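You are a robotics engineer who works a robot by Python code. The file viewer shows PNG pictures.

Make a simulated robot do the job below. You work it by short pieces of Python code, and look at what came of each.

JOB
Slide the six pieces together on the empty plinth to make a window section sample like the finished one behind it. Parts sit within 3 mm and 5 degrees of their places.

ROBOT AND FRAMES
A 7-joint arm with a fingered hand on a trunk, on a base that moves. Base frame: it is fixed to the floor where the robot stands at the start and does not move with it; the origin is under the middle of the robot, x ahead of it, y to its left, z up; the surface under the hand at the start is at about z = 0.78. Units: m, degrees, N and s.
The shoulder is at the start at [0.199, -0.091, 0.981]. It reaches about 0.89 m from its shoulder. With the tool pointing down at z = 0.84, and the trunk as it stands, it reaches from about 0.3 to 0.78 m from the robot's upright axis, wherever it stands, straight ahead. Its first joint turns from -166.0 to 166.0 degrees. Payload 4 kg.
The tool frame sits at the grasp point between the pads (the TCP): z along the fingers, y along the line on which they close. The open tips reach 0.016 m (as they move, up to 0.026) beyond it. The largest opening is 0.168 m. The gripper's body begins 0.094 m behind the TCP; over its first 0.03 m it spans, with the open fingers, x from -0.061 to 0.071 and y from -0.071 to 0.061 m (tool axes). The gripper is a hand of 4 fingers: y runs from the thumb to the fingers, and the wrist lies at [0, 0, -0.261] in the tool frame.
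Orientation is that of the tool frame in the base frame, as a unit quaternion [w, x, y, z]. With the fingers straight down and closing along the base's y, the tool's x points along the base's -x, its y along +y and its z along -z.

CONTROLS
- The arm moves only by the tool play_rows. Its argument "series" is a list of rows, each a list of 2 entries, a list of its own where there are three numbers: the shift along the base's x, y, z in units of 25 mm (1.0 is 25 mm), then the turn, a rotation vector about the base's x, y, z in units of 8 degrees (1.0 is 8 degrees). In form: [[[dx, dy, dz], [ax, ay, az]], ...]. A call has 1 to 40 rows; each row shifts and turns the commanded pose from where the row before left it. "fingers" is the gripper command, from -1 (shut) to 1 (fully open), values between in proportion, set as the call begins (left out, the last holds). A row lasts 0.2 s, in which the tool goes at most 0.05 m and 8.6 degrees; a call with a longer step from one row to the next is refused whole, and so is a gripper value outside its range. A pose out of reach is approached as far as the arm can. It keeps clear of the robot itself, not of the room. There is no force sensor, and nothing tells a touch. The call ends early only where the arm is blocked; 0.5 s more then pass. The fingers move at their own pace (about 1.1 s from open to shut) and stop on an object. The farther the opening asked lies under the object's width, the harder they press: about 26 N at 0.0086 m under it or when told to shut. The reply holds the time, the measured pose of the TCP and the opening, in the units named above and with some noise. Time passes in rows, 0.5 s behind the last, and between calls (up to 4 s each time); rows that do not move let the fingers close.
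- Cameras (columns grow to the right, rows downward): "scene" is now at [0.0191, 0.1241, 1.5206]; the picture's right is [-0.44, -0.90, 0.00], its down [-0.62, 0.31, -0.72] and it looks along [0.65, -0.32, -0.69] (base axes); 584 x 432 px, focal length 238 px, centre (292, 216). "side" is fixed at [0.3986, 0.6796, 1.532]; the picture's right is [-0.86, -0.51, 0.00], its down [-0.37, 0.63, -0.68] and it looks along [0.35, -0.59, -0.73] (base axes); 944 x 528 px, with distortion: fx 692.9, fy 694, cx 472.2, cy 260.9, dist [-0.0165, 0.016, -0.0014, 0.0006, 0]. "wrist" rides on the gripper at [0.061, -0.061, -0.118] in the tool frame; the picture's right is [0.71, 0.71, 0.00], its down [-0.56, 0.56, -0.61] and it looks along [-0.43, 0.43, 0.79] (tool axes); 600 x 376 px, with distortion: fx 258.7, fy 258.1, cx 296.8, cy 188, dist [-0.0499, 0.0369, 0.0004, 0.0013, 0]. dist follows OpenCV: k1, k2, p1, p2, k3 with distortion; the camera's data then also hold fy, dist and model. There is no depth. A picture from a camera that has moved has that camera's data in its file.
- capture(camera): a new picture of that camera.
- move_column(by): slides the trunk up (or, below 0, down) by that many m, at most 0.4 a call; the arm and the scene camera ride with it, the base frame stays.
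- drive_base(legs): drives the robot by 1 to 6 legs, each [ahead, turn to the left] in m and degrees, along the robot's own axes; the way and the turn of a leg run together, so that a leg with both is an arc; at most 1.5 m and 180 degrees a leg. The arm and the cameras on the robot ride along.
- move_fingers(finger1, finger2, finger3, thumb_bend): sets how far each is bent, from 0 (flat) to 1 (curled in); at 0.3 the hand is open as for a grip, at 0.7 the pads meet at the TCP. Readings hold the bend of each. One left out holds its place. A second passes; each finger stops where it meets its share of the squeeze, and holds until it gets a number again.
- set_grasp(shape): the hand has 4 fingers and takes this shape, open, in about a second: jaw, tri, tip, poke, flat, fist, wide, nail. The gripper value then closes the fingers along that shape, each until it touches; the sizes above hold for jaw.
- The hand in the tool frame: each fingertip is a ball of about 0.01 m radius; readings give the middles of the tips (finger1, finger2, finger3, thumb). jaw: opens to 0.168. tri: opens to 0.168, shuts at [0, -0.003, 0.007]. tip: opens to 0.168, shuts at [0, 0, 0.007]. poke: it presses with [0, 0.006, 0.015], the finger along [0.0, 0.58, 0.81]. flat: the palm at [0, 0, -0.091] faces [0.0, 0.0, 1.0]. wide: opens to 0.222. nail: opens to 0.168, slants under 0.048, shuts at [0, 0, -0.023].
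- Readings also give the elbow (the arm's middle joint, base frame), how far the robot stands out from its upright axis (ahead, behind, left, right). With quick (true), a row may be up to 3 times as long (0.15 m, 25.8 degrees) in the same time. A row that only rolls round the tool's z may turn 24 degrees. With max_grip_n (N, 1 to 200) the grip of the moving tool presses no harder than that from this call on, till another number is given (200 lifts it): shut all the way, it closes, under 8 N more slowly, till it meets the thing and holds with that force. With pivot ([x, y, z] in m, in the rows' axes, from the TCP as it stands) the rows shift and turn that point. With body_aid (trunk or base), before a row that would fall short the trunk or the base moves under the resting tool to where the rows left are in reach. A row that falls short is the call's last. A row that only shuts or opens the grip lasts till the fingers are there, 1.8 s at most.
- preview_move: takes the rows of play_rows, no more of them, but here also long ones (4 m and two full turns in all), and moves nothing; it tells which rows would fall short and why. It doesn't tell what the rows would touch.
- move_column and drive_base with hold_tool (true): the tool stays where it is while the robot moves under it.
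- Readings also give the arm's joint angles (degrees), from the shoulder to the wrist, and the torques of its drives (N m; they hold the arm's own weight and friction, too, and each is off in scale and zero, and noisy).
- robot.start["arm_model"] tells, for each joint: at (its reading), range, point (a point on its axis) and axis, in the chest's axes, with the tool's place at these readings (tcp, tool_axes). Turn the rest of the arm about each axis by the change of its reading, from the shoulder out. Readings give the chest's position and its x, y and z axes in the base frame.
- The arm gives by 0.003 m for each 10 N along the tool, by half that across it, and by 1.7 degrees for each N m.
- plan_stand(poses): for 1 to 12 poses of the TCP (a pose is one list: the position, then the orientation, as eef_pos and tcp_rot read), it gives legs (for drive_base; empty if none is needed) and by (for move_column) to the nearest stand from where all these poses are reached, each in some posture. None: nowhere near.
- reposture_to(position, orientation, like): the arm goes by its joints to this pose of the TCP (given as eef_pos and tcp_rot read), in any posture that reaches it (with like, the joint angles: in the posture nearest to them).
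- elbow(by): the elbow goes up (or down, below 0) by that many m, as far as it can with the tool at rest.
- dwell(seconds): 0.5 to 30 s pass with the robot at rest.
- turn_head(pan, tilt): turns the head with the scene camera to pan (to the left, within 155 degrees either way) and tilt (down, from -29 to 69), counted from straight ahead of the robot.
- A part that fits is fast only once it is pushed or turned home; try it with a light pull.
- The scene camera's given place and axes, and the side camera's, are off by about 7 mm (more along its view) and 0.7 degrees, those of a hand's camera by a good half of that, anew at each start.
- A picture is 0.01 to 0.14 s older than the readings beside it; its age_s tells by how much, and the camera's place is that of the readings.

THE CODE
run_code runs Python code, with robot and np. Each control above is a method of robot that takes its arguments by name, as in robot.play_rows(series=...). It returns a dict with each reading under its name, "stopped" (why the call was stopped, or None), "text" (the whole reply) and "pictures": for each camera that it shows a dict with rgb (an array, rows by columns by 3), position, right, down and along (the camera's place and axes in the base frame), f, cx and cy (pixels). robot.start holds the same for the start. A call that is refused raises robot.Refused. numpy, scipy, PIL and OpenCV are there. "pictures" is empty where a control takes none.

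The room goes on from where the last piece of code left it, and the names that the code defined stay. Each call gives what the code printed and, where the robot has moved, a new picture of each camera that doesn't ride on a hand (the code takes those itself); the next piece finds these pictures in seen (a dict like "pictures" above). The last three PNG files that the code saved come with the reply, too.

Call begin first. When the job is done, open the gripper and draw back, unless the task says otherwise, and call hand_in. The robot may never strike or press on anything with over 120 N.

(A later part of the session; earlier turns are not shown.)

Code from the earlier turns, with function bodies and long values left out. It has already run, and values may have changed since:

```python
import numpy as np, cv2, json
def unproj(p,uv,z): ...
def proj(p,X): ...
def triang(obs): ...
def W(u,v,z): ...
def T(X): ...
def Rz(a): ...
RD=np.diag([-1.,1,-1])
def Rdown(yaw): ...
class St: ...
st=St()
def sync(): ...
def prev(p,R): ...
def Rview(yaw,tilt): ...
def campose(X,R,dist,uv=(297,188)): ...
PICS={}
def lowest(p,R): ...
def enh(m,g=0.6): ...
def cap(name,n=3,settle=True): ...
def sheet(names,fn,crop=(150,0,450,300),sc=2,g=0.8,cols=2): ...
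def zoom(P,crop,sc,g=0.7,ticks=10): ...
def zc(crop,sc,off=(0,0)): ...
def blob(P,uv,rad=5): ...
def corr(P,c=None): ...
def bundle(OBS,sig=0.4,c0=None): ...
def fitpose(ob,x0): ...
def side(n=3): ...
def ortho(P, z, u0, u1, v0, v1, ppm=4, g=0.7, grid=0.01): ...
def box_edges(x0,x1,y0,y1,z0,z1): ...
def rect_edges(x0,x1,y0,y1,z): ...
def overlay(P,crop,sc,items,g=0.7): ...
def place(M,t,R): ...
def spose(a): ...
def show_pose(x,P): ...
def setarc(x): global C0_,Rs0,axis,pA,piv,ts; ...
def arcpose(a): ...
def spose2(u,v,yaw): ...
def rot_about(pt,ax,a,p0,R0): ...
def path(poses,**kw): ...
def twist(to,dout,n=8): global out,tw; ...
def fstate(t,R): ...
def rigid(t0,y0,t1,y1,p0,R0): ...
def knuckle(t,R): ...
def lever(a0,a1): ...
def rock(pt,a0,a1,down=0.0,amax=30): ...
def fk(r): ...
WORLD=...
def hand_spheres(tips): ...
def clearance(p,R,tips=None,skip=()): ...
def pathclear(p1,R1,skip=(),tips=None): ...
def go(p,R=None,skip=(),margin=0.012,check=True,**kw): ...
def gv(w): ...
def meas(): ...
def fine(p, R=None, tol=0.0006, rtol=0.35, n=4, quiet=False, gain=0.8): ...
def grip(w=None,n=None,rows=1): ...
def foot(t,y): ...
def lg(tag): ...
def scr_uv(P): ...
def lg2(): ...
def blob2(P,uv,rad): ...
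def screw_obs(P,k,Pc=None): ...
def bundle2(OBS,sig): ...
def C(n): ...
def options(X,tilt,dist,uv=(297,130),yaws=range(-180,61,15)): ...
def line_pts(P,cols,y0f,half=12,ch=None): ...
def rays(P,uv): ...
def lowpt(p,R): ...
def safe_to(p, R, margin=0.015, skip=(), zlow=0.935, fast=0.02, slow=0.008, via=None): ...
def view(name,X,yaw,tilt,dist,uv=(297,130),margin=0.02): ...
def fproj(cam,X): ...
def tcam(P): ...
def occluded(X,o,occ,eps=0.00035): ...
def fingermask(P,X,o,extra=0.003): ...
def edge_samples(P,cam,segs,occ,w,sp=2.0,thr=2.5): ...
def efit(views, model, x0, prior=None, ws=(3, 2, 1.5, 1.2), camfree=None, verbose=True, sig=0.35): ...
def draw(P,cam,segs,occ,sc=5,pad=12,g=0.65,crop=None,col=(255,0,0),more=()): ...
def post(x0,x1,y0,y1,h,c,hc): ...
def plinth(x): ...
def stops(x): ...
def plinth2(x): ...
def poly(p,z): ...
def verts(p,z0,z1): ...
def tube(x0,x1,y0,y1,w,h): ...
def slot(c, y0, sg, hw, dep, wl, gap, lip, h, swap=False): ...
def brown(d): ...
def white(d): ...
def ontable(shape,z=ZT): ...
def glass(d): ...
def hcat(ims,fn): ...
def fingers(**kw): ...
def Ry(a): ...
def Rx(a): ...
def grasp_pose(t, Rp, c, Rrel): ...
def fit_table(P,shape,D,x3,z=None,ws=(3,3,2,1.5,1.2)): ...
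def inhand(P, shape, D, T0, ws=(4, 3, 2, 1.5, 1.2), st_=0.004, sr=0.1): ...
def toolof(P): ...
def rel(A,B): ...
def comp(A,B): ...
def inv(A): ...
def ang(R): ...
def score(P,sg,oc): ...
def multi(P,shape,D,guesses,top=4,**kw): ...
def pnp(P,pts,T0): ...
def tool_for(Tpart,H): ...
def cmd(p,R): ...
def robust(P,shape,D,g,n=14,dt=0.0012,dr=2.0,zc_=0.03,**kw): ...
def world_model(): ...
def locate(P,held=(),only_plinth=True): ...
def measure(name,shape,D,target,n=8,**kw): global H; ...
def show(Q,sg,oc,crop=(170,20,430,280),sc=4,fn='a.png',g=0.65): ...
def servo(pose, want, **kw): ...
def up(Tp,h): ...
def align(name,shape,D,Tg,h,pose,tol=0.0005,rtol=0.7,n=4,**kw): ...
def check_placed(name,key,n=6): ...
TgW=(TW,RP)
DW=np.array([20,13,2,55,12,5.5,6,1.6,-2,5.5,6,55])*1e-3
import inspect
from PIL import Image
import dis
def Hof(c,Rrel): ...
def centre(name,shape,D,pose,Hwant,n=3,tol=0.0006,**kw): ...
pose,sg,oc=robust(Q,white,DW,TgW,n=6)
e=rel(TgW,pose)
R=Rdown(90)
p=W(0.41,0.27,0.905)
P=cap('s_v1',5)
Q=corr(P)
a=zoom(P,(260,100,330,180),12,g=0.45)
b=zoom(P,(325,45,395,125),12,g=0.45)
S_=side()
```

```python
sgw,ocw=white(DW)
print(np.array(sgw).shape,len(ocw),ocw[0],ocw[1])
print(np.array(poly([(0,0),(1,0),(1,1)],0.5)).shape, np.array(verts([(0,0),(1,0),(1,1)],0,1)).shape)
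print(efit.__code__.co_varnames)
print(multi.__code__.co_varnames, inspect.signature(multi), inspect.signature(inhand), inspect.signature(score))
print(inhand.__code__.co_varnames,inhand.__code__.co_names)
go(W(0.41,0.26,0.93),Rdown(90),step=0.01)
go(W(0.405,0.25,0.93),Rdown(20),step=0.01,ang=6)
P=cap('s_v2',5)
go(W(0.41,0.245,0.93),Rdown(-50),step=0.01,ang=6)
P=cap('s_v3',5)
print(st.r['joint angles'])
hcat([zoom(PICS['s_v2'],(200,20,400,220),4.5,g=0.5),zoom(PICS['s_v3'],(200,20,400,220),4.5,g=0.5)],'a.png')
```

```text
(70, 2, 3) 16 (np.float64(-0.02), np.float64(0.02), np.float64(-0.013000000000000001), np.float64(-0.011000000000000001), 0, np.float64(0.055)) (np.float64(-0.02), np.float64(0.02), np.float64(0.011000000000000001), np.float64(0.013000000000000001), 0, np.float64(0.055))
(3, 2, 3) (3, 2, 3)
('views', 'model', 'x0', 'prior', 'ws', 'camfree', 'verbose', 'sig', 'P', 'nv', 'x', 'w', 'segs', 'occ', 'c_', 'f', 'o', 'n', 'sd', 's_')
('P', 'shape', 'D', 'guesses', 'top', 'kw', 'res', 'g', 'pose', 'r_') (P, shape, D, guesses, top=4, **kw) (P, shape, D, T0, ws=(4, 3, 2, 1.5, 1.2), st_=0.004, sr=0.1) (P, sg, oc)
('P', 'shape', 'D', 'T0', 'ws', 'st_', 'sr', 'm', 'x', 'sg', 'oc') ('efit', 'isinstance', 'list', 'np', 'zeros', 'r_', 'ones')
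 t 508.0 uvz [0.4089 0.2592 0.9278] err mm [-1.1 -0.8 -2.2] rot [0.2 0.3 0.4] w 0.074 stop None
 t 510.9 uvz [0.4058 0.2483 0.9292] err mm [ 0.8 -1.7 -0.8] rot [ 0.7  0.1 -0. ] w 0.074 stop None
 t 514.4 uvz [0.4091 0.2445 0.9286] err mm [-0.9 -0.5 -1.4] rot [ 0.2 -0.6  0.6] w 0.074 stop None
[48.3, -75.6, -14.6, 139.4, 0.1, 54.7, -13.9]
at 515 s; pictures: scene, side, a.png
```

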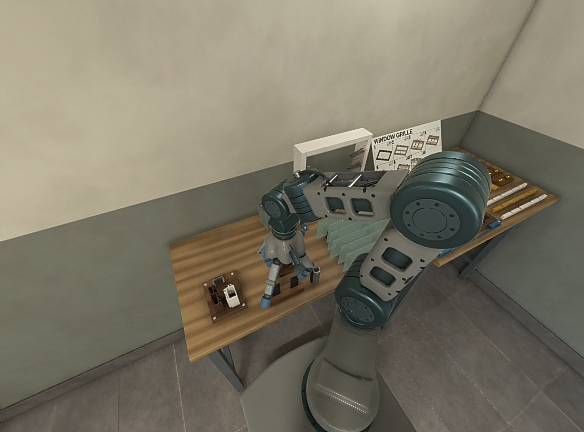

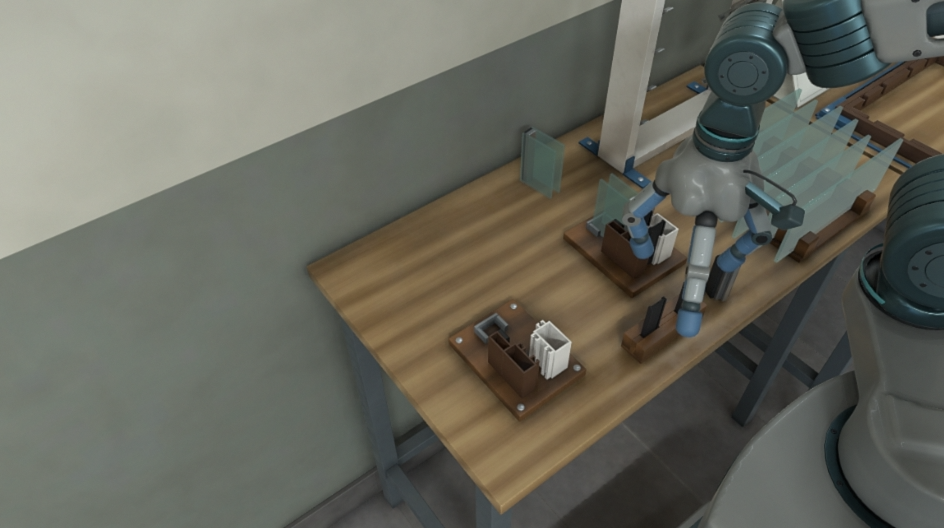

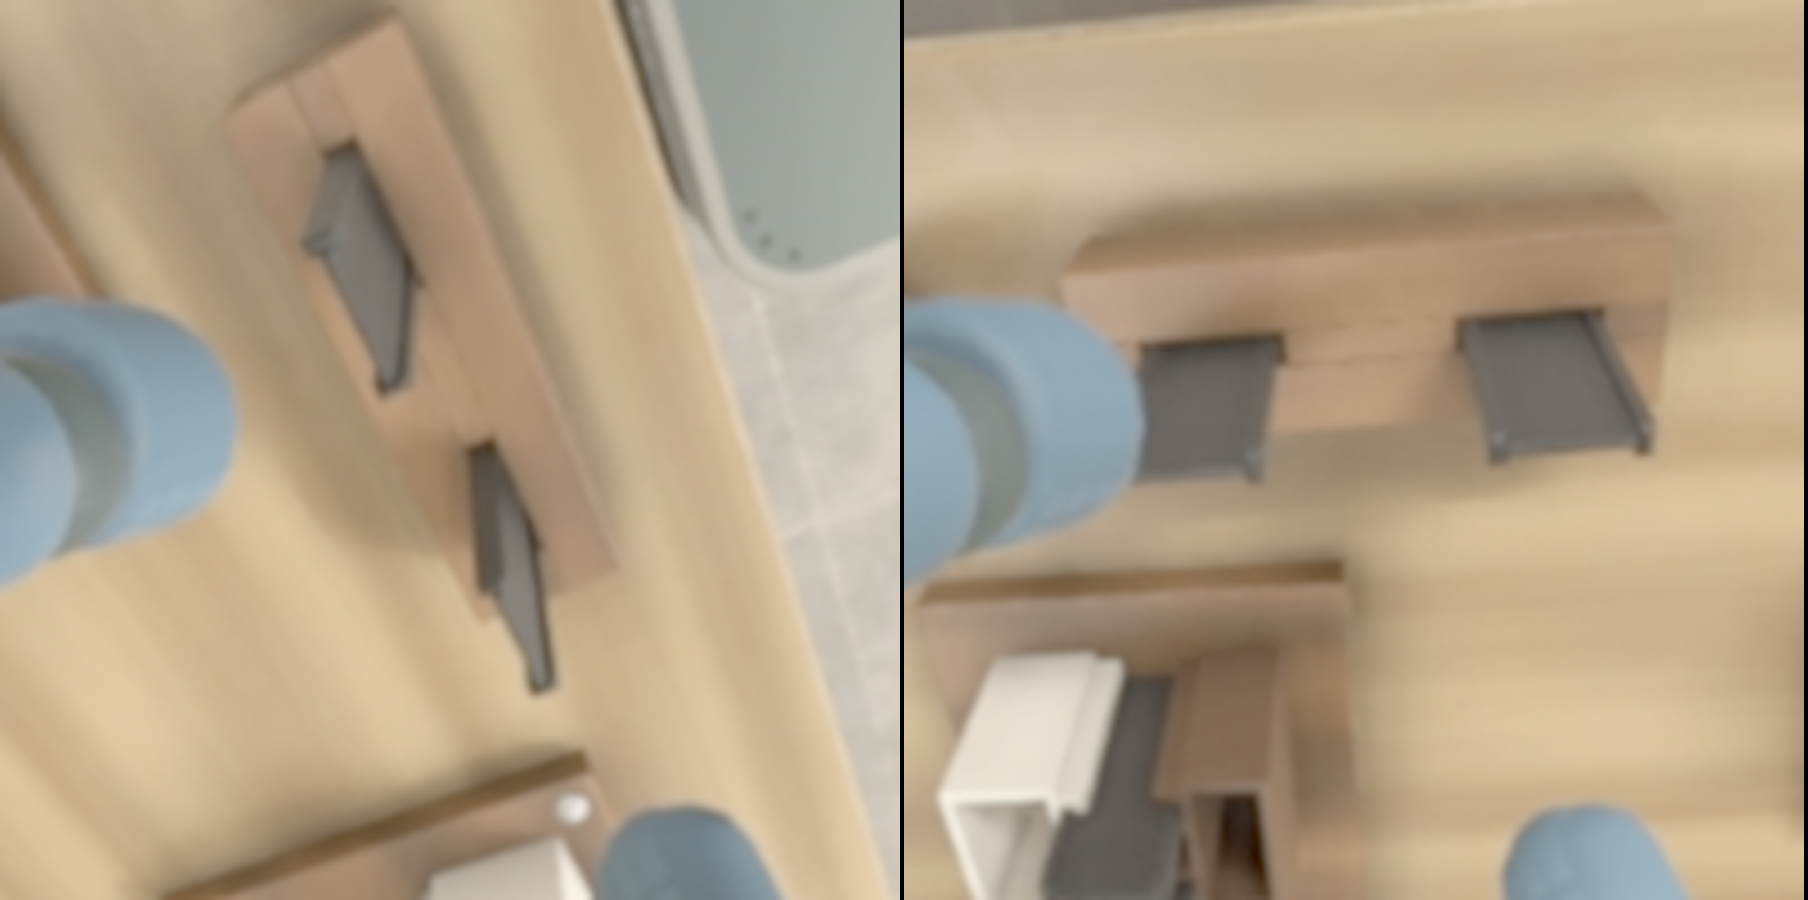

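```python
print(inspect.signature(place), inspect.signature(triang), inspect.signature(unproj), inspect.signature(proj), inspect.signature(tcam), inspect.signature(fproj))
s_,o_=place(*white(DW),*( (TgW[0],TgW[1]) )) if False else (None,None)
dis.dis(ontable)
dis.dis(fit_table)
```

```text
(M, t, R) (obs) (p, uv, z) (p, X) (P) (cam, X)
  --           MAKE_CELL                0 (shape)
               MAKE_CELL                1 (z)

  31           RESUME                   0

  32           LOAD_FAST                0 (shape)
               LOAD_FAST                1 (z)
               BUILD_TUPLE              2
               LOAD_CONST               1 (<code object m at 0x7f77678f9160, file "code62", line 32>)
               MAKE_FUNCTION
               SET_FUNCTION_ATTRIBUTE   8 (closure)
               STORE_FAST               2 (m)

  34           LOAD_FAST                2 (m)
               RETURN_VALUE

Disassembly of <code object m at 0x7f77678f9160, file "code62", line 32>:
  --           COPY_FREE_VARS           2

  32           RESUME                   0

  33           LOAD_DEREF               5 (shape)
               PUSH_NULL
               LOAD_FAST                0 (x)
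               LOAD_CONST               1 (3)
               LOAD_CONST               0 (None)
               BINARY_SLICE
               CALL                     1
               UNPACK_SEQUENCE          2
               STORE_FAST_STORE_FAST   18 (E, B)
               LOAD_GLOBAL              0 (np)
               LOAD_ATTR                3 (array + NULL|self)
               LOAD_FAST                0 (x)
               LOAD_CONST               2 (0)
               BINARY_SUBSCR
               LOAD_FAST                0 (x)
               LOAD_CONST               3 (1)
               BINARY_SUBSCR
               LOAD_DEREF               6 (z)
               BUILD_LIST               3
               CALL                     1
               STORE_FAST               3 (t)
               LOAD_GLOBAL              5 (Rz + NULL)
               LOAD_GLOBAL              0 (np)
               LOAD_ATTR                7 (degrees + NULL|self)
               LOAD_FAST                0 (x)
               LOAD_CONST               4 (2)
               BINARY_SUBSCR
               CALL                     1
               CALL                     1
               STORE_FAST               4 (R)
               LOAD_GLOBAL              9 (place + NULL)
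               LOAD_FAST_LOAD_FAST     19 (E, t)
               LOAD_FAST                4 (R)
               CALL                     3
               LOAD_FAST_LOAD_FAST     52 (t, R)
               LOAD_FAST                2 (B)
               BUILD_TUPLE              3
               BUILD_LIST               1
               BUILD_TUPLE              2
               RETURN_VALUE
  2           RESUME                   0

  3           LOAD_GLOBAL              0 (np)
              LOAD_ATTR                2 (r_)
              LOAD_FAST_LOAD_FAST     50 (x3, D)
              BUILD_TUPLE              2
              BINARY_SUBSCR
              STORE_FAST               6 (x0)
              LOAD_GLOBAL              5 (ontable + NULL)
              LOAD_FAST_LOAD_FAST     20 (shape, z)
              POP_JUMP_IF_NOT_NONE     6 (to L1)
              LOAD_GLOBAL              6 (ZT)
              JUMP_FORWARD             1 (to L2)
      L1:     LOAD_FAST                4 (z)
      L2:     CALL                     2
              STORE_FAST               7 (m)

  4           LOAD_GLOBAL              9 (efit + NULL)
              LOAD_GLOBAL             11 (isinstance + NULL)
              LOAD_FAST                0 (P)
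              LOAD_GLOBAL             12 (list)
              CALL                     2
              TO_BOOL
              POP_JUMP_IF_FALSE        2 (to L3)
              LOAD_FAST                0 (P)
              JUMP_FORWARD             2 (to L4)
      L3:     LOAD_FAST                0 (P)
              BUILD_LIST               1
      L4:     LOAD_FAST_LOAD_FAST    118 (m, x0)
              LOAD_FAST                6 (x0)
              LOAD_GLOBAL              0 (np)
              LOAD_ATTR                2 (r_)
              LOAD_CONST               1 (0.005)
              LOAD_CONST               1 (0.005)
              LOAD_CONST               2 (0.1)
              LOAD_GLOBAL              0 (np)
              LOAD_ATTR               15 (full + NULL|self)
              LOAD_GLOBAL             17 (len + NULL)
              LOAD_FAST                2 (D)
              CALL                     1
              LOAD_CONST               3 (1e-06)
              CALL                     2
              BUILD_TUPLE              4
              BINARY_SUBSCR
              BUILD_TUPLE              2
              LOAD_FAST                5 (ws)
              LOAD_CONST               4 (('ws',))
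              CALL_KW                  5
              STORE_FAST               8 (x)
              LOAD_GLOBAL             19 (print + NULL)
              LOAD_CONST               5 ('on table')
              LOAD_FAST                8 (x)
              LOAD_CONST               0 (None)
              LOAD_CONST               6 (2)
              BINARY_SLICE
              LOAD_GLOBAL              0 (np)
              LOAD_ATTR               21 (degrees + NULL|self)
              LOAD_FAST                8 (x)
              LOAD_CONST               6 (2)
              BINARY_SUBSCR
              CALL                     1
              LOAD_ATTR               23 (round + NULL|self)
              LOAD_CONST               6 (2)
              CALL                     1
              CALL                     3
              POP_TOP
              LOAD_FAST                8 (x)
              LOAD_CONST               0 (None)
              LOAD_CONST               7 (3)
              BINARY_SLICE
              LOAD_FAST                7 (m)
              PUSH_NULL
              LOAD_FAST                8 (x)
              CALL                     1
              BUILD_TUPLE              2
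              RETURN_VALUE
at 515 s; pictures: none, as the robot has not moved
```

```python
V1,V2,V3=C('s_v1'),C('s_v2'),C('s_v3')
def px(x,y,ox,oy,sc): return (ox+x/sc-0.5,oy+y/sc-0.5)
obs={'A-':[(V1,px(525,622,260,100,12)),(V2,px(490,588,200,20,4.5)),(V3,px(594,447,200,20,4.5))],
 'A+':[(V1,px(240,850,260,100,12)),(V2,px(541,685,200,20,4.5)),(V3,px(741,437,200,20,4.5))],
 'B-':[(V1,px(701,487,325,45,12)),(V2,px(322,243,200,20,4.5))],
 'B+':[(V1,px(306,810,325,45,12)),(V2,px(390,385,200,20,4.5)),(V3,px(349,465,200,20,4.5))]}
for k,o in obs.items():
    X=triang(o)
    X=X[0] if isinstance(X,tuple) else X
    print(k,T(X))
def unp(P,uv,z):
    return T(unproj(P,uv,z))
# holder corners
oh={'h1':[(V2,px(232,113,200,20,4.5)),(V1,(1178/3-.5,188/3-.5))],'h2':[(V2,px(402,30,200,20,4.5)),(V1,(1092/3-.5,80/3-.5))],
'h3':[(V2,px(617,570,200,20,4.5)),(V1,(778/3-.5,397/3-.5))],'h4':[(V2,px(487,620,200,20,4.5)),(V3,px(1668-904,228,200,20,4.5))]}
for k,o in oh.items():
    X=triang(o)
    X=X[0] if isinstance(X,tuple) else X
    print(k,T(X))
```

```text
A- [0.4055 0.2695 0.8666]
A+ [0.4056 0.2934 0.8654]
B- [0.4054 0.2052 0.8695]
B+ [0.4053 0.2293 0.8668]
h1 [0.4094 0.19   0.8595]
h2 [0.398  0.1916 0.7215]
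h3 [0.3985 0.3533 0.7212]
h4 [0.411  0.3185 0.7848]
at 515 s; pictures: none, as the robot has not moved
```

```python
def strip(D,z0=0.0):
    hw,hd,ht,wt,h=D[:5]
    a=hw-hd
    pl=[(-ht,-hw),(ht,-hw),(ht,-a),(wt,-a),(wt,a),(ht,a),(ht,hw),(-ht,hw),(-ht,a),(-wt,a),(-wt,-a),(-ht,-a)]
    E=list(poly(pl,h))+list(verts(pl,z0,h))
    if z0==0: E+=list(poly(pl,0))
    B=[(-ht,ht,-hw,-a,0,h),(-ht,ht,a,hw,0,h),(-wt,wt,-a,a,0,h)]
    return np.array(E),B
DS=np.array([0.0135,0.003,0.00275,0.0012,0.075])
for z in (0.80,0.805,0.81):
    print(z,[np.round(unp(V2,px(x,y,200,20,4.5),z),4) for x,y in ((232,113),(402,30),(617,570),(487,620))],[np.round(unp(V1,(x/3-.5,y/3-.5),z),4) for x,y in ((1178,188),(1092,80),(778,397))])
from scipy.spatial.transform import Rotation as Rot
def m2(x):
    D=np.r_[x[12:16],0.075]
    E,B=strip(D,0.025)
    S=[];O=[]
    for k in (0,6):
        R=Rot.from_rotvec(x[k+3:k+6]).as_matrix();t=x[k:k+3]-R@np.array([0,0,0.075])
        S.append(place(E,t,R));O.append((t,R,B))
    return np.concatenate(S),O
x0=np.r_[0.4055,0.2815,0.8662,0,0,0,0.4053,0.2173,0.8665,0,0,0,DS[:4]]
x=efit([V1,V2,V3],m2,x0,(x0,np.r_[[0.003]*3,[0.05]*3,[0.003]*3,[0.05]*3,[0.001]*4]),ws=(2,1.5,1.2,1.2),camfree=(0.0007,0.002))
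print(x[:3],np.degrees(x[3:6]),x[6:9],np.degrees(x[9:12]),x[12:16]*1000)
```

```text
0.8 [array([0.4229, 0.1915, 0.8   ]), array([0.3881, 0.1929, 0.8   ]), array([0.3904, 0.3148, 0.8   ]), array([0.424 , 0.3146, 0.8   ])] [array([0.3849, 0.1883, 0.8   ]), array([0.4209, 0.1898, 0.8   ]), array([0.4202, 0.3095, 0.8   ])]
0.805 [array([0.4218, 0.1911, 0.805 ]), array([0.3877, 0.1925, 0.805 ]), array([0.39  , 0.3119, 0.805 ]), array([0.423 , 0.3117, 0.805 ])] [array([0.3869, 0.1887, 0.805 ]), array([0.4221, 0.1902, 0.805 ]), array([0.4214, 0.3072, 0.805 ])]
0.81 [array([0.4208, 0.1907, 0.81  ]), array([0.3874, 0.1921, 0.81  ]), array([0.3896, 0.309 , 0.81  ]), array([0.4219, 0.3087, 0.81  ])] [array([0.3888, 0.1891, 0.81  ]), array([0.4233, 0.1906, 0.81  ]), array([0.4225, 0.3048, 0.81  ])]
efit n [157, 158, 118] med|r| px 0.14
[0.4059 0.2816 0.8658] [0.0755 0.22   0.1046] [0.4056 0.2177 0.8665] [ 0.1188 -0.0457 -0.3094] [13.3594  2.5048  2.7134  1.098 ]
at 515 s; pictures: none, as the robot has not moved
```

```python
xs=x.copy()
sg,oc=m2(xs)
hcat([draw(V1,tcam(V1),sg,oc,7,crop=(260,45,395,180),g=0.5),draw(V3,tcam(V3),sg,oc,7,crop=(245,45,380,180),g=0.5)],'a.png')
for w in (0.05,0.03,0.02,0.01,None,0.03):
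    grip(w,20,rows=5);print(w,st.r['fingertips'])
```

```text
grip 0.0498 [0.04, 0.58, 0.04, 0.58] [-0.0005, 0.0334, 0.008] [-0.0002, -0.0358, 0.0076]
0.05 [[0.124, 0.0008, -0.0135], [-0.0005, 0.0334, 0.008], [-0.1239, 0.0002, -0.0132], [-0.0002, -0.0358, 0.0076]]
grip 0.0308 [0.04, 0.63, 0.04, 0.63] [0.0002, 0.0244, 0.0069] [0.0, -0.0251, 0.006]
0.03 [[0.124, 0.0008, -0.0135], [0.0002, 0.0244, 0.0069], [-0.1239, 0.0002, -0.0132], [0.0, -0.0251, 0.006]]
grip 0.02 [0.05, 0.65, 0.05, 0.65] [0.0, 0.0192, 0.0064] [-0.0002, -0.0202, 0.0075]
0.02 [[0.1238, -0.0002, -0.0115], [0.0, 0.0192, 0.0064], [-0.1239, 0.0002, -0.0132], [-0.0002, -0.0202, 0.0075]]
grip 0.0104 [0.04, 0.68, 0.03, 0.68] [0.0002, 0.0148, 0.0054] [-0.0003, -0.0143, 0.0072]
0.01 [[0.1236, -0.0006, -0.0133], [0.0002, 0.0148, 0.0054], [-0.1252, 0.0004, -0.0128], [-0.0003, -0.0143, 0.0072]]
grip 0.0001 [0.21, 0.71, 0.2, 0.7] [-0.0009, 0.008, 0.0064] [0.0001, -0.0052, 0.0056]
None [[0.1052, -0.0003, 0.001], [-0.0009, 0.008, 0.0064], [-0.1058, -0.0001, 0.0012], [0.0001, -0.0052, 0.0056]]
grip 0.0292 [0.05, 0.63, 0.04, 0.63] [-0.0002, 0.0244, 0.0074] [-0.0001, -0.026, 0.0072]
0.03 [[0.1239, -0.0002, -0.0137], [-0.0002, 0.0244, 0.0074], [-0.1235, -0.0002, -0.0127], [-0.0001, -0.026, 0.0072]]
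at 525 s; pictures: scene, side, a.png
```

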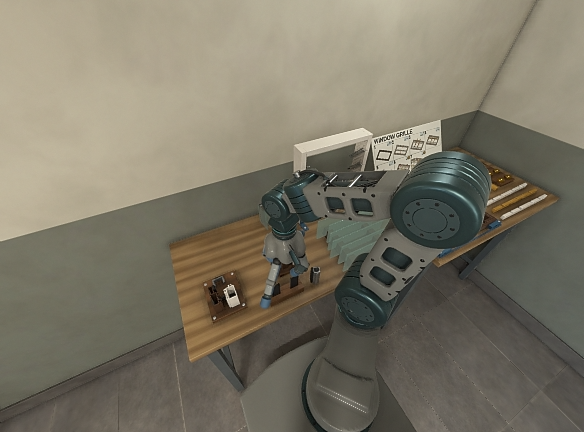

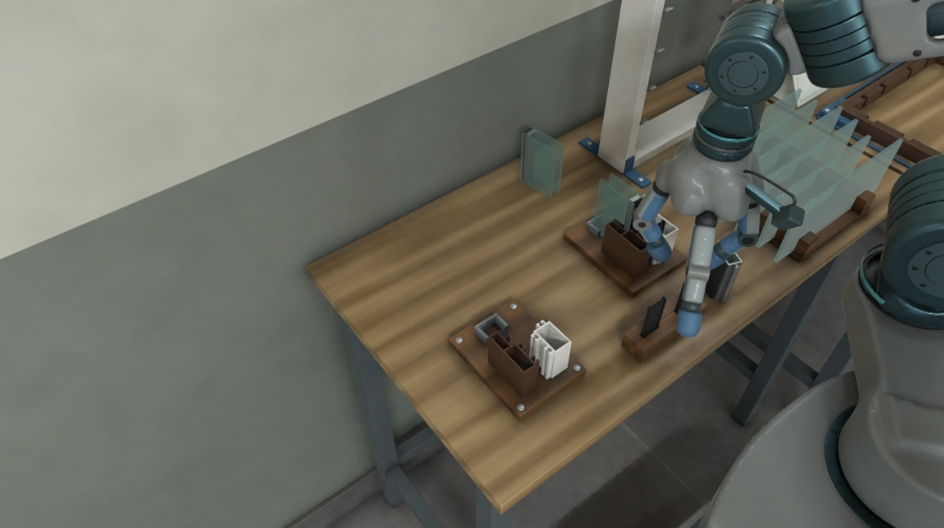

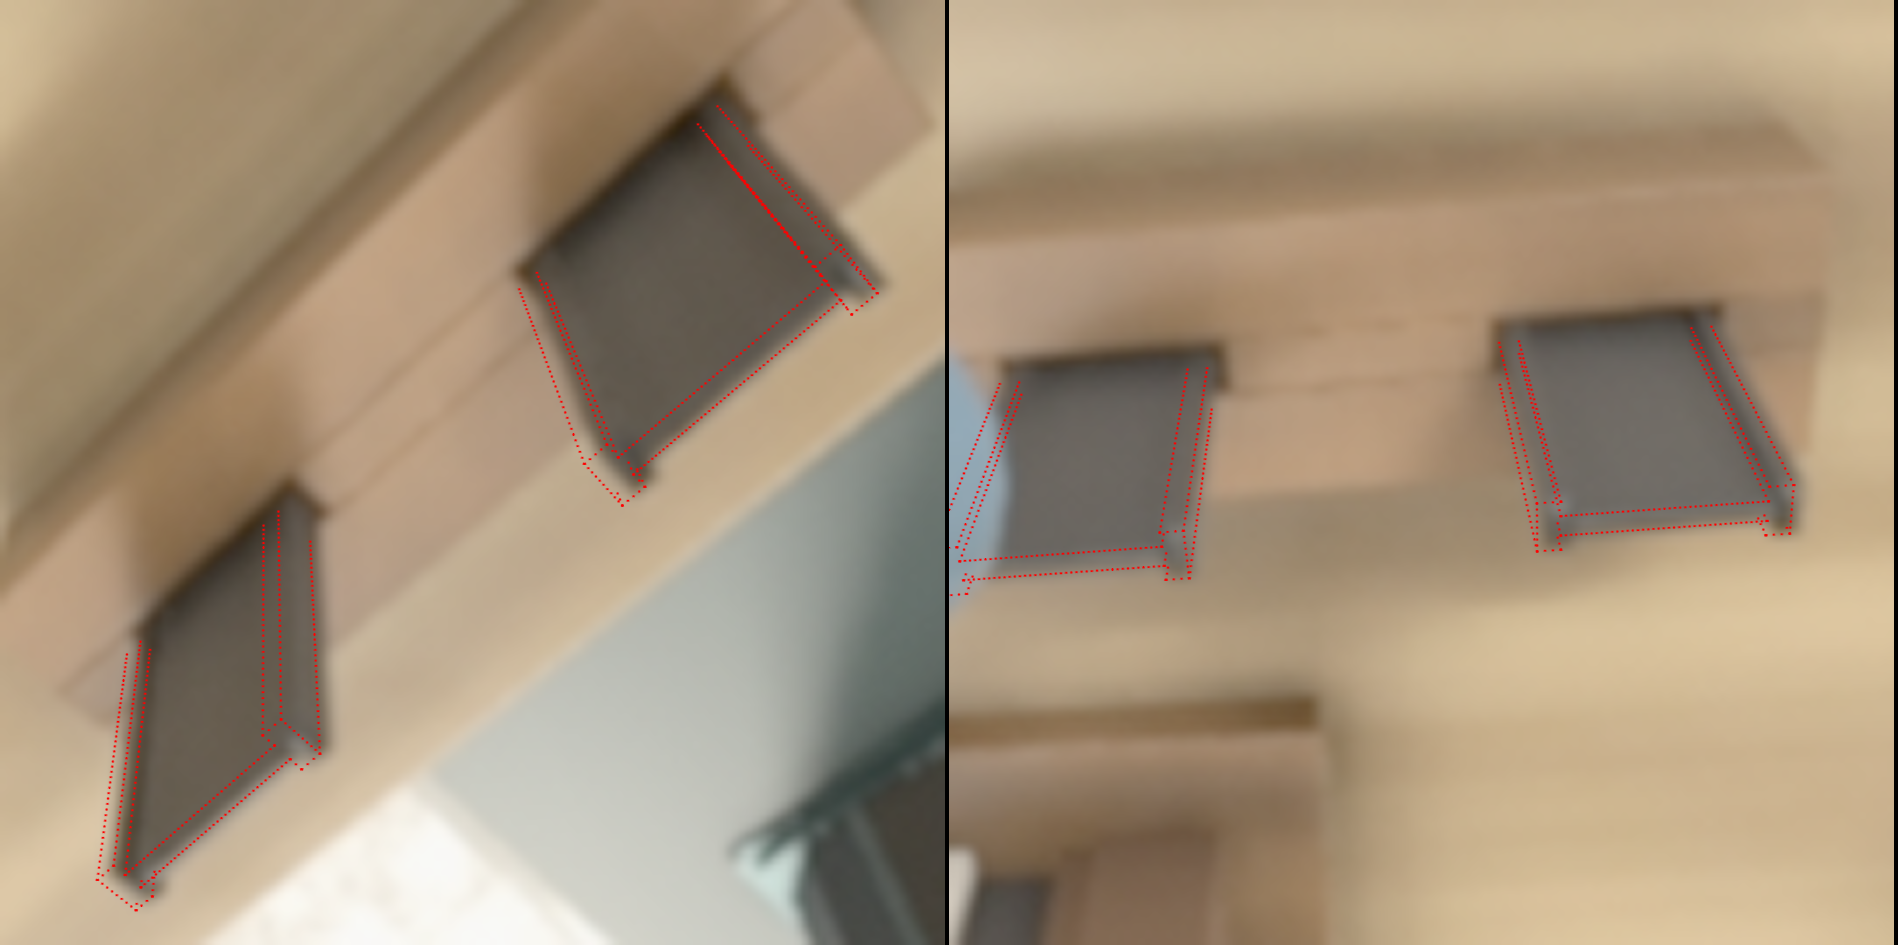

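```python
DS=np.array([0.01335,0.0025,0.0027,0.0011,0.075])
WORLD.pop('holder')
WORLD['holder']=(0.4052,0.2505,0.018,0.062,0,0.807)
WORLD['stripA']=(0.4059,0.2816,0.003,0.0135,0,0.867)
WORLD['stripB']=(0.4056,0.2177,0.003,0.0135,0,0.867)
grip(0.036,12,rows=3)
go(W(0.4059,0.2816,0.93),Rdown(90),step=0.01,ang=7)
poseA=(np.array([0.4059,0.2816,0.8660-0.075]),Rz(0))
RrelS=Rz(90)@RD
Hs=Hof([0,0,0.075-0.011+0.0065],RrelS)
p,R=cmd(*tool_for(poseA,Hs))
print(T(p),clearance(p,R))
go(p+np.array([0,0,0.026]),R,step=0.008,skip=('stripA',),margin=0.008)
P=cap('sA1',5);Q=corr(P)
strip_top=lambda D: strip(D,0.022)
pose,sg,oc=robust(Q,strip_top,DS,poseA,n=6,zc_=0.06)
print(pose[0],ang(pose[1]))
hcat([draw(Q,tcam(Q),sg,oc,9,crop=(250,100,350,220),g=0.5),zoom(Q,(250,100,350,220),9,g=0.45)],'a.png')
```

```text
grip 0.0347 [0.05, 0.61, 0.04, 0.62] [0.0, 0.0272, 0.0069] [0.0003, -0.0286, 0.0068]
 t 530.3 uvz [0.4058 0.2821 0.9283] err mm [-0.1  0.5 -1.7] rot [-0.   0.2  0.9] w 0.0347 stop None
[0.4055 0.2807 0.8609] {'table': np.float64(0.06147554814485219), 'wall': np.float64(0.3215828067295623), 'frame': np.float64(0.22957181905904187), 'rack': np.float64(0.10033057970628918), 'plinth': np.float64(0.050635680960167434), 'bead': np.float64(0.010923697162655038), 'glass': np.float64(0.22744267576177063), 'sample': np.float64(0.03171320370264176), 'asm': np.float64(0.04216050088395672), 'asm2': np.float64(0.02462159147998891), 'holder': np.float64(0.03645696410900462), 'stripA': np.float64(0.013128419011154316), 'stripB': np.float64(0.03314509414403094)}
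 t 531.8 uvz [0.4067 0.2814 0.8861] err mm [ 1.2  0.7 -0.8] rot [ 0.2 -0.1  0.7] w 0.0347 stop None
scores [45, 44, 43, 43, 43, 41, 34]
[0.406  0.2815 0.7912] [-1.   -1.07 -1.74]
at 532 s; pictures: scene, side, a.png
```

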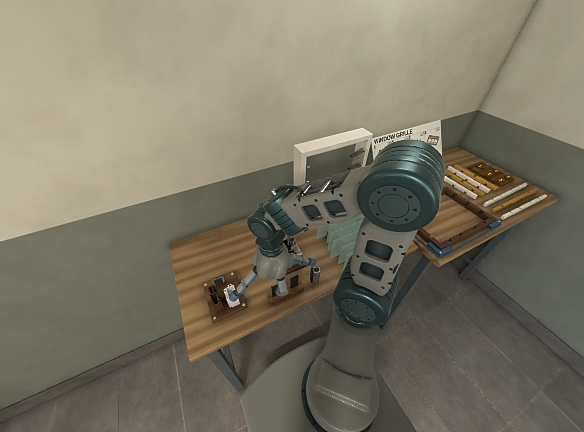

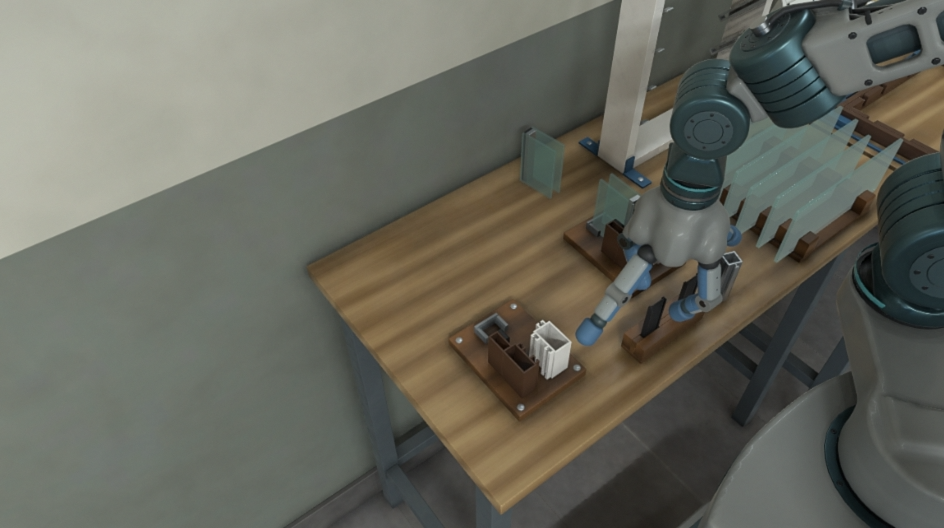

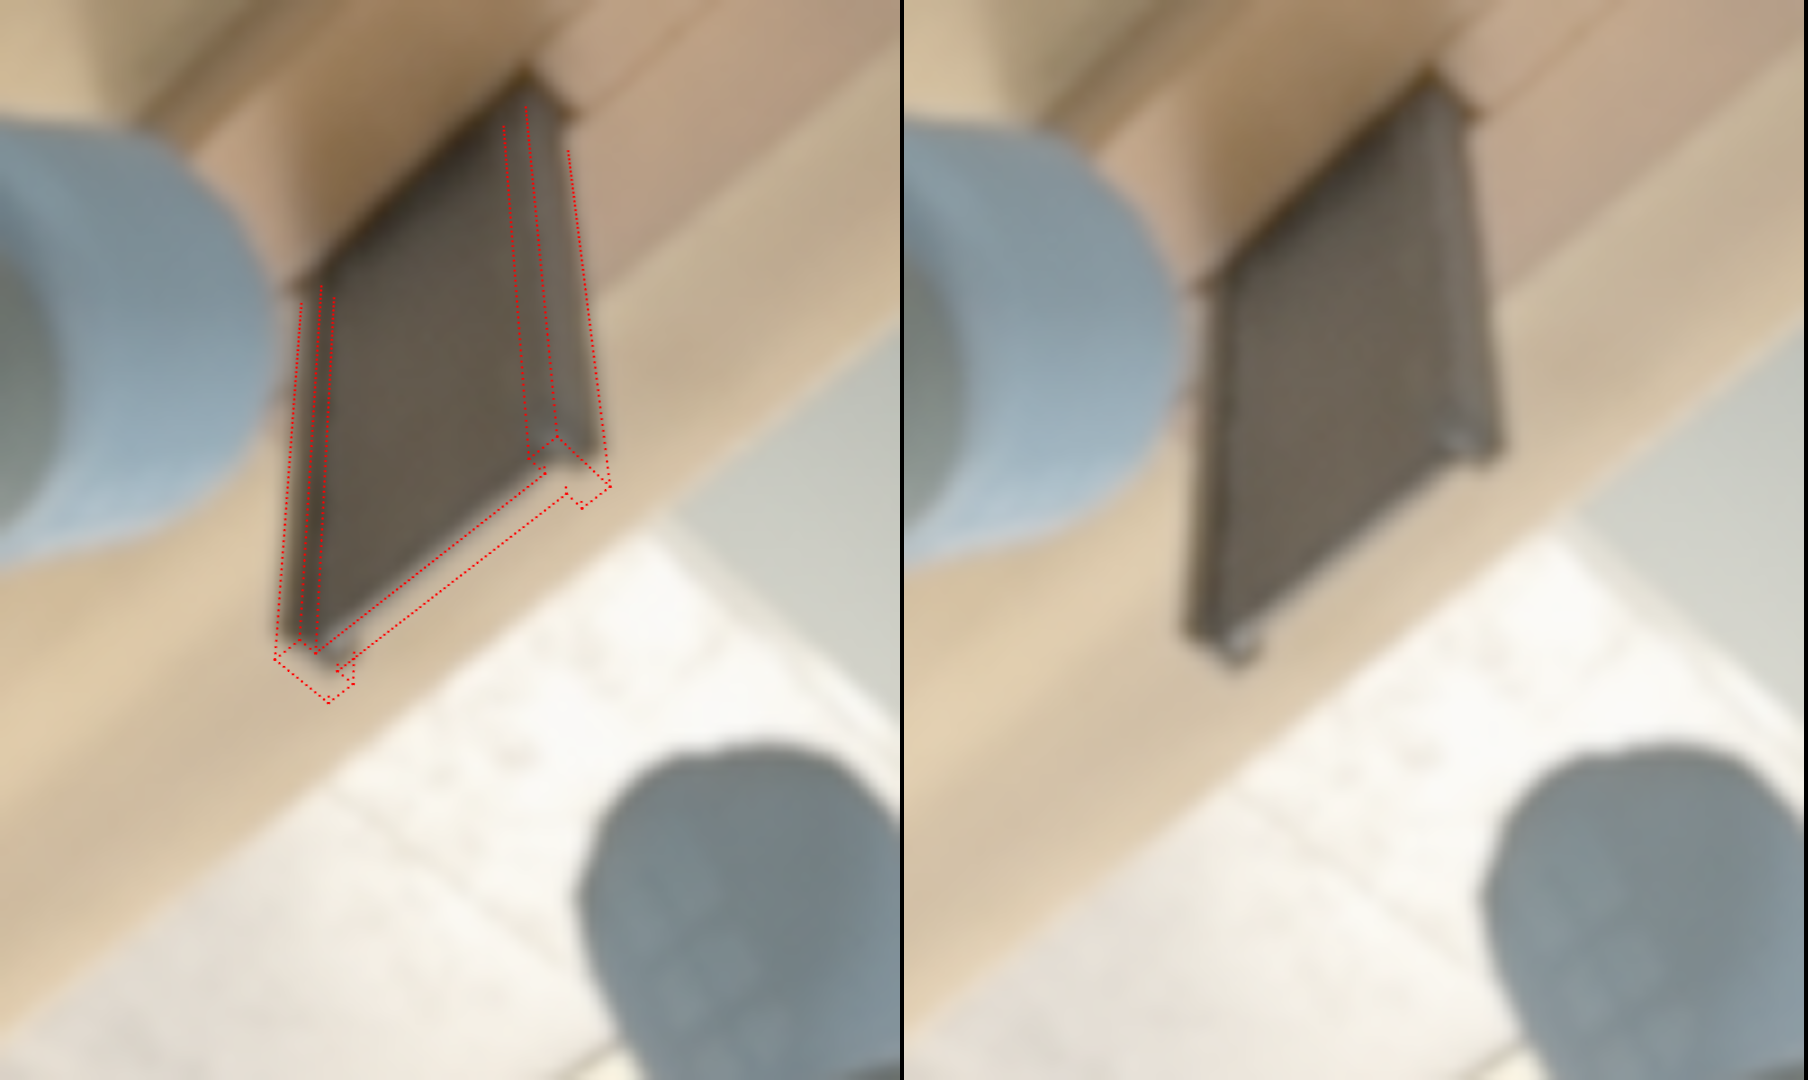

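```python
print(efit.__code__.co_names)
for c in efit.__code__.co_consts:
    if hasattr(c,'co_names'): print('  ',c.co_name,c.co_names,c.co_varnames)
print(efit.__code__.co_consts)
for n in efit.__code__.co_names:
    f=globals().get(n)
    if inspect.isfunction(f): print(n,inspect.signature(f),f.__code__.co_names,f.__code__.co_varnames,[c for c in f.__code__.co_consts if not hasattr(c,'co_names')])
print(tcam(Q) if not isinstance(tcam(Q),dict) else tcam(Q).keys())
print(Q.keys())
```

```text
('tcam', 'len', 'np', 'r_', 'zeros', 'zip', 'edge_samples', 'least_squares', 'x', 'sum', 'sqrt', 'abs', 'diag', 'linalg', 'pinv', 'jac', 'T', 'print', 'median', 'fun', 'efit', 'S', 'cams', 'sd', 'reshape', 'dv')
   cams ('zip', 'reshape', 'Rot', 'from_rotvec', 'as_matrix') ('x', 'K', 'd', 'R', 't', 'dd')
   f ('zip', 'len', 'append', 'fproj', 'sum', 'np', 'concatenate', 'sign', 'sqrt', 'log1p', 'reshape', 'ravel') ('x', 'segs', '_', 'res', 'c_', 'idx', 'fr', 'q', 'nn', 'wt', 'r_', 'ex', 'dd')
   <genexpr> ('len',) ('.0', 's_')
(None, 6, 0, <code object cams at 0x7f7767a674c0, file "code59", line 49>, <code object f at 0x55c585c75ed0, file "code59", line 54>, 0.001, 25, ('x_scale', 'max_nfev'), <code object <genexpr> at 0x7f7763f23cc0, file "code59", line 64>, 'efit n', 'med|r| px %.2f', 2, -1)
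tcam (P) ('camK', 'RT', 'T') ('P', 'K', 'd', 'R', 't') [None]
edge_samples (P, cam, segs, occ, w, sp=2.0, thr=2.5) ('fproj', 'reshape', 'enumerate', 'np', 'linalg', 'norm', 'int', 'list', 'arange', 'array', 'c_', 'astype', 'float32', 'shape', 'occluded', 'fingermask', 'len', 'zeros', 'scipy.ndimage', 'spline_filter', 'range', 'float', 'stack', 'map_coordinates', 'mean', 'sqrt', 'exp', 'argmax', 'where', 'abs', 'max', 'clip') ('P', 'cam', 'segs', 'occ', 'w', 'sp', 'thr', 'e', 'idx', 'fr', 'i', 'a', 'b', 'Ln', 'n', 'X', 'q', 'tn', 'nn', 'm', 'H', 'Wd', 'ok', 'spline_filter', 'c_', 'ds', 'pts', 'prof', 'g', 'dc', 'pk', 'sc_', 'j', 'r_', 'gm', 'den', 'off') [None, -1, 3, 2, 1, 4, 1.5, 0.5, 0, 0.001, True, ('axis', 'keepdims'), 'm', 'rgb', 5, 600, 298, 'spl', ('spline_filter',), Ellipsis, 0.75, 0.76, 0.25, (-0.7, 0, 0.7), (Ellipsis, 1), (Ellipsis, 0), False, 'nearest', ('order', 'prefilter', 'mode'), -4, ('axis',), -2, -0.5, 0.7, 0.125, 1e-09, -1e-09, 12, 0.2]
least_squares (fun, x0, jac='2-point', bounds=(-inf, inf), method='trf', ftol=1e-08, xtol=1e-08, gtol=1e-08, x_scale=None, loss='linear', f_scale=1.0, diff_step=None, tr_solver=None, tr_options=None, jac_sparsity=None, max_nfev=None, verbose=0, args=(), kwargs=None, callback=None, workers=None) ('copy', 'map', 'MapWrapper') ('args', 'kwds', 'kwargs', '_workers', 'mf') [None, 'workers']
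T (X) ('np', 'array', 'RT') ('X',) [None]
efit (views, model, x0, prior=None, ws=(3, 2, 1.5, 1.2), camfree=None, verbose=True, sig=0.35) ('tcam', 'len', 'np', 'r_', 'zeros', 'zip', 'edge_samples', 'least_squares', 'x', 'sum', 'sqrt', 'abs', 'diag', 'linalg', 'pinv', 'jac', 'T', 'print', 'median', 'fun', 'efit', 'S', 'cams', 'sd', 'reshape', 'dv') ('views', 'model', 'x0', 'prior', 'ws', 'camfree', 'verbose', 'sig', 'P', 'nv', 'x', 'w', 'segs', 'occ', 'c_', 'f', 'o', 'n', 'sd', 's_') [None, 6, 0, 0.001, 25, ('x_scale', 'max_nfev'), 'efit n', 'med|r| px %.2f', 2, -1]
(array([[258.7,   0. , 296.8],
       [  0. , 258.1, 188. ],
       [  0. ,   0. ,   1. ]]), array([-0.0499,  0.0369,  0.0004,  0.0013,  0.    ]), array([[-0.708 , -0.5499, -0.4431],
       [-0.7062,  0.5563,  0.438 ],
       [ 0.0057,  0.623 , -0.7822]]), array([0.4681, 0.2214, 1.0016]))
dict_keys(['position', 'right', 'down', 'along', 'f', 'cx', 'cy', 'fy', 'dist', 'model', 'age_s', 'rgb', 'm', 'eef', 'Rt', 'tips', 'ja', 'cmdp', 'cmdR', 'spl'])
at 532 s; pictures: none, as the robot has not moved
```

```python
def lin(P,g=2.2):
    Q=dict(P);Q.pop('spl',None)
    m=P['m'] if 'm' in P else P['rgb'].astype(np.float32)
    Q['m']=(255*(m/255.)**g).astype(np.float32)
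    return Q
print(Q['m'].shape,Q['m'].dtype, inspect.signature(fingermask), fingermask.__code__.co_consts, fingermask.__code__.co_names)
for nm in ('w_ck2','w_rel','w_ck'):
  for g in (1,1.6,2.2,3):
    Q_=locate(lin(C(nm),g))
    po,_,_=robust(Q_,white,DW,TgW,n=5)
    e=rel(TgW,po);print('   ',nm,g,np.round(e[0]*1000,2),ang(e[1]))
```

```text
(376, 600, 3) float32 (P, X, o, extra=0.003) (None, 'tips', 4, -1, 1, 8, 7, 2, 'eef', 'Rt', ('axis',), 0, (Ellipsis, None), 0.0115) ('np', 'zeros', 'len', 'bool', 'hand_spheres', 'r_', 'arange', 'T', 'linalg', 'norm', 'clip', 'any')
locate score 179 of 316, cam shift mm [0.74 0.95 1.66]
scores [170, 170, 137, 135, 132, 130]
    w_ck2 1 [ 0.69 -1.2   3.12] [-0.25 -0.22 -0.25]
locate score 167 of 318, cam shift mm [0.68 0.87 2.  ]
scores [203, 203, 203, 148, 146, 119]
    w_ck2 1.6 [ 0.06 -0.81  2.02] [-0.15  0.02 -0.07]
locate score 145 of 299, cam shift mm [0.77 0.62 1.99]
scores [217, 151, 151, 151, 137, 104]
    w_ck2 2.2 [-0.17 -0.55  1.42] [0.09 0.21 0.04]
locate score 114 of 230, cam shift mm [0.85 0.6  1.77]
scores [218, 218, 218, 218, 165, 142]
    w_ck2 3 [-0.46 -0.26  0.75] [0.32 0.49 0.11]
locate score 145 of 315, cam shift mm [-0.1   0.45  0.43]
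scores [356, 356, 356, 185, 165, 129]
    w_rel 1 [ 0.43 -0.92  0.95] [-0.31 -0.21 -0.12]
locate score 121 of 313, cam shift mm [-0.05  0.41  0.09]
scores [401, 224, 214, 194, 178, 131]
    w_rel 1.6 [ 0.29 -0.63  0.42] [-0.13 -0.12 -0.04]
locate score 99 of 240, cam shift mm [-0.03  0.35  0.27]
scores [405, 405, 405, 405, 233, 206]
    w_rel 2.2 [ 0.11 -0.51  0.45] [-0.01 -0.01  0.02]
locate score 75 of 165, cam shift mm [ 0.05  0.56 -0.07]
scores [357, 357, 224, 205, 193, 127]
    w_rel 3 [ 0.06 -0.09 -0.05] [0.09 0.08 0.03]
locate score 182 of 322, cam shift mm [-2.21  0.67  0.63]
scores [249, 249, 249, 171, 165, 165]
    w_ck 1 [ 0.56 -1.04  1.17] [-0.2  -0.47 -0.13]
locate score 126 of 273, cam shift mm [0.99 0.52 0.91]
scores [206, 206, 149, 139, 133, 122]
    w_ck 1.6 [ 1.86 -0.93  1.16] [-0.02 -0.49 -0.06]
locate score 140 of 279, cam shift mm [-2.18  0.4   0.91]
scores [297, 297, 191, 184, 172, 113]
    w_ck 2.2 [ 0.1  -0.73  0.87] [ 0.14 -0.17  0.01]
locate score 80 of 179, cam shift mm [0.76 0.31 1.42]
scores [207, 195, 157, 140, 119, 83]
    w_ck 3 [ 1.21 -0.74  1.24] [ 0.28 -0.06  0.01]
at 532 s; pictures: none, as the robot has not moved
```

```python
from scipy.ndimage import map_coordinates
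from scipy.optimize import least_squares
from scipy.spatial import ConvexHull
import cv2
def boxv(x0,x1,y0,y1,z0,z1): return np.array([[x,y,z] for x in (x0,x1) for y in (y0,y1) for z in (z0,z1)])
def strip_parts(D,z0=0.0):
    hw,hd,ht,wt,h=D[:5];a=hw-hd
    return [boxv(-ht,ht,-hw,-a,z0,h),boxv(-ht,ht,a,hw,z0,h),boxv(-wt,wt,-hw,hw,z0,h)]
def lum(P,g=2.4):
    k='L%g'%g
    if k not in P:
        m=P['m'] if 'm' in P else P['rgb'].astype(np.float32)
        P[k]=((m/255.)**g).mean(2)
    return P[k]
def sil_samples(P,cam,parts,w,sp=1.5,keep=None,g=2.4,occ=None,ratio=1.6):
    L=lum(P,g);pr=[fproj(cam,V) for V in parts];hs=[ConvexHull(q) for q in pr]
    out=[]
    for k,(q,h) in enumerate(zip(pr,hs)):
        vs=h.vertices
        for i,j in zip(vs,np.roll(vs,-1)):
            Ln=np.linalg.norm(q[j]-q[i])
            if Ln<1.2: continue
            n=max(int(Ln/sp),1);fr=(np.arange(n)+0.5)/n
            tn=(q[j]-q[i])/Ln;nn=np.array([tn[1],-tn[0]])
            for f in fr:
                X=parts[k][i]*(1-f)+parts[k][j]*f
                if keep is not None and not keep(X): continue
                pt=fproj(cam,X[None])[0]
                if any((h2.equations[:,:2]@(pt+0.3*nn)+h2.equations[:,2]).max()<0 for k2,h2 in enumerate(hs) if k2!=k): continue
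                wt_=1.0 if min(f,1-f)*Ln>1.2 else 0.35
                out.append((k,i,j,f,pt[0],pt[1],nn[0],nn[1],wt_,*X))
    o=np.array(out)
    if len(o)==0: return o.reshape(0,12),np.zeros((0,2))
    ok=np.ones(len(o),bool)
    if 'tips' in P: ok&=~fingermask(P,o[:,9:12],cam[3],0.0015)
    if occ is not None: ok&=~occluded(o[:,9:12],cam[3],occ)
    o=o[ok]
    ds=np.arange(-w-1,w+1.01,0.125)
    pts=o[:,None,4:6]+ds[None,:,None]*o[:,None,6:8]
    prof=map_coordinates(L,[pts[...,1],pts[...,0]],order=3,mode='nearest')
    gr=prof[:,8:]-prof[:,:-8];dc=ds[4:-4]
    sc=gr*np.exp(-0.5*(dc/(w*1.0))**2)
    j=np.argmax(sc,1);r_=np.arange(len(o))
    # climb to the local peak of the raw gradient
    for _ in range(6):
        jl=np.clip(j-1,0,len(dc)-1);jr=np.clip(j+1,0,len(dc)-1)
        j=np.where(gr[r_,jl]>gr[r_,j],jl,np.where(gr[r_,jr]>gr[r_,j],jr,j))
    d=dc[j]
    pin=o[:,4:6]+(d[:,None]-1.8)*o[:,6:8];pout=o[:,4:6]+(d[:,None]+1.8)*o[:,6:8]
    li=map_coordinates(L,[pin[:,1],pin[:,0]],order=1);lo=map_coordinates(L,[pout[:,1],pout[:,0]],order=1)
    ok=(j>0)&(j<len(dc)-1)&(lo>ratio*li)&(gr[r_,j]>0.004)
    return o[ok],(o[:,4:6]+d[:,None]*o[:,6:8])[ok]
def silfit(views,model,x0,sig0,ws=(4,3,2,1.5,1.5),camfree=None,keep=None,occ=None,verbose=True,g=2.4,sig=0.25,xinit=None):
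    c0=[tcam(P) for P in views];n=len(x0);nv=len(views)
    x=np.r_[x0 if xinit is None else xinit,np.zeros(3*nv if camfree else 0)]
    def cams(x):
        return [(K,d,R,t+(x[n+3*i:n+3*i+3] if camfree else 0)) for i,(K,d,R,t) in enumerate(c0)]
    for w in ws:
        S=[sil_samples(P,c,model(x[:n]),w,keep=keep,g=g,occ=occ) for P,c in zip(views,cams(x))]
        def f(x):
            parts=model(x[:n]);res=[]
            off=np.cumsum([0]+[len(V) for V in parts]);A=np.concatenate(parts)
            for c,(o,q) in zip(cams(x),S):
                if len(o)==0: continue
                b=off[o[:,0].astype(int)]
                X=A[b+o[:,1].astype(int)]*(1-o[:,3:4])+A[b+o[:,2].astype(int)]*o[:,3:4]
                r=((fproj(c,X)-q)*o[:,6:8]).sum(1)/(sig*max(1,w/1.5))
                res.append(np.sign(r)*np.sqrt(2*np.log1p(r*r/2))*o[:,8]**.5)
            res.append((x[:n]-x0)/sig0)
            if camfree: res.append(x[n:]/camfree)
            return np.concatenate(res)
        o_=least_squares(f,x,x_scale=np.r_[np.minimum(sig0,0.003),np.full(len(x)-n,0.001)],max_nfev=25);x=o_.x
    m=sum(len(s[0]) for s in S)
    silfit.S=S;silfit.cams=cams(x);silfit.med=np.median(np.abs(o_.fun[:m]))*sig;silfit.inl=int((np.abs(o_.fun[:m])<1.2).sum())
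    silfit.sd=np.sqrt(np.abs(np.diag(np.linalg.pinv(o_.jac.T@o_.jac))))[:n]
    if verbose: print('silfit n',[len(s[0]) for s in S],'inl',silfit.inl,'med %.2f'%silfit.med)
    return x[:n]
def drawsil(P,cam,parts,S=None,crop=(250,100,350,220),sc=9,g=0.5):
    im=np.array(zoom(P,crop,sc,g=g,ticks=0) if False else Image.fromarray((255*((P['m'] if 'm' in P else P['rgb'])/255.)**g).clip(0,255).astype(np.uint8)).crop(crop).resize((int((crop[2]-crop[0])*sc),int((crop[3]-crop[1])*sc)),Image.BICUBIC)).copy()
    tr=lambda q:((q+0.5-np.array(crop[:2]))*sc-0.5)
    for V in parts:
        q=fproj(cam,V);h=ConvexHull(q)
        cv2.polylines(im,[np.round(tr(q[h.vertices])*16).astype(np.int32)],True,(255,0,0),1,cv2.LINE_AA,4)
    if S is not None:
        for q in tr(S[1]): cv2.circle(im,(int(round(q[0])),int(round(q[1]))),2,(0,255,0),-1)
    return Image.fromarray(im)
V4=C('sA1')
def m2s(x):
    D=np.r_[x[12:16],0.075];out=[]
    for k in (0,6):
        R=Rot.from_rotvec(x[k+3:k+6]).as_matrix();t=x[k:k+3]-R@np.array([0,0,0.075])
        out+=[V@R.T+t for V in strip_parts(D,0.005)]
    return out
x0=np.r_[0.4055,0.2815,0.865,0,0,0,0.4053,0.2173,0.865,0,0,0,DS[:4]]
VV=[V1,V2,V3,V4]
x=silfit(VV,m2s,x0,np.r_[[0.003]*3,[0.05]*3,[0.003]*3,[0.05]*3,[0.001]*4],camfree=0.0007,keep=lambda X:X[2]>0.815)
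print(x[:3],np.degrees(x[3:6]),x[6:9],np.degrees(x[9:12]),x[12:16]*1000, silfit.sd*1000)
hcat([drawsil(V4,silfit.cams[3],m2s(x),silfit.S[3],crop=(260,100,330,190),sc=11),drawsil(V3,silfit.cams[2],m2s(x),silfit.S[2],crop=(300,65,390,155),sc=11)],'a.png')
hcat([drawsil(V1,silfit.cams[0],m2s(x),silfit.S[0],crop=(265,45,395,180),sc=8),drawsil(V2,silfit.cams[1],m2s(x),silfit.S[1],crop=(250,45,340,180),sc=8)],'b.png')
```

```text
silfit n [164, 117, 94, 157] inl 494 med 0.09
[0.4058 0.2819 0.8655] [-0.1289  0.0339 -0.1624] [0.4055 0.2177 0.8657] [-0.1348 -0.1158 -0.1807] [13.5995  3.2205  3.0083  1.4784] [0.3487 0.4664 0.8016 1.7066 1.489  2.0425 0.3492 0.3478 0.8012 1.1769 2.4363 2.2819 0.0656 0.081  0.0288 0.0356]
Traceback (most recent call last):
  File "code113", line 98, in <module>
    hcat([drawsil(V4,silfit.cams[3],m2s(x),silfit.S[3],crop=(260,100,330,190),sc=11),drawsil(V3,silfit.cams[2],m2s(x),silfit.S[2],crop=(300,65,390,155),sc=11)],'a.png')
    ~~~~^^^^^^^^^^^^^^^^^^^^^^^^^^^^^^^^^^^^^^^^^^^^^^^^^^^^^^^^^^^^^^^^^^^^^^^^^^^^^^^^^^^^^^^^^^^^^^^^^^^^^^^^^^^^^^^^^^^^^^^^^^^^^^^^^^^^^^^^^^^^^^^^^^^^^^^^^^^^^^^^
  File "code64", line 3, in hcat
    H=max(i.shape[0] for i in ims);im=np.hstack([np.pad(i,((0,H-i.shape[0]),(0,4),(0,0))) for i in ims])
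  File "code64", line 3, in <genexpr>
    H=max(i.shape[0] for i in ims);im=np.hstack([np.pad(i,((0,H-i.shape[0]),(0,4),(0,0))) for i in ims])
          ^^^^^^^
AttributeError: 'Image' object has no attribute 'shape'. Did you mean: 'save'?
at 532 s; pictures: none, as the robot has not moved
```

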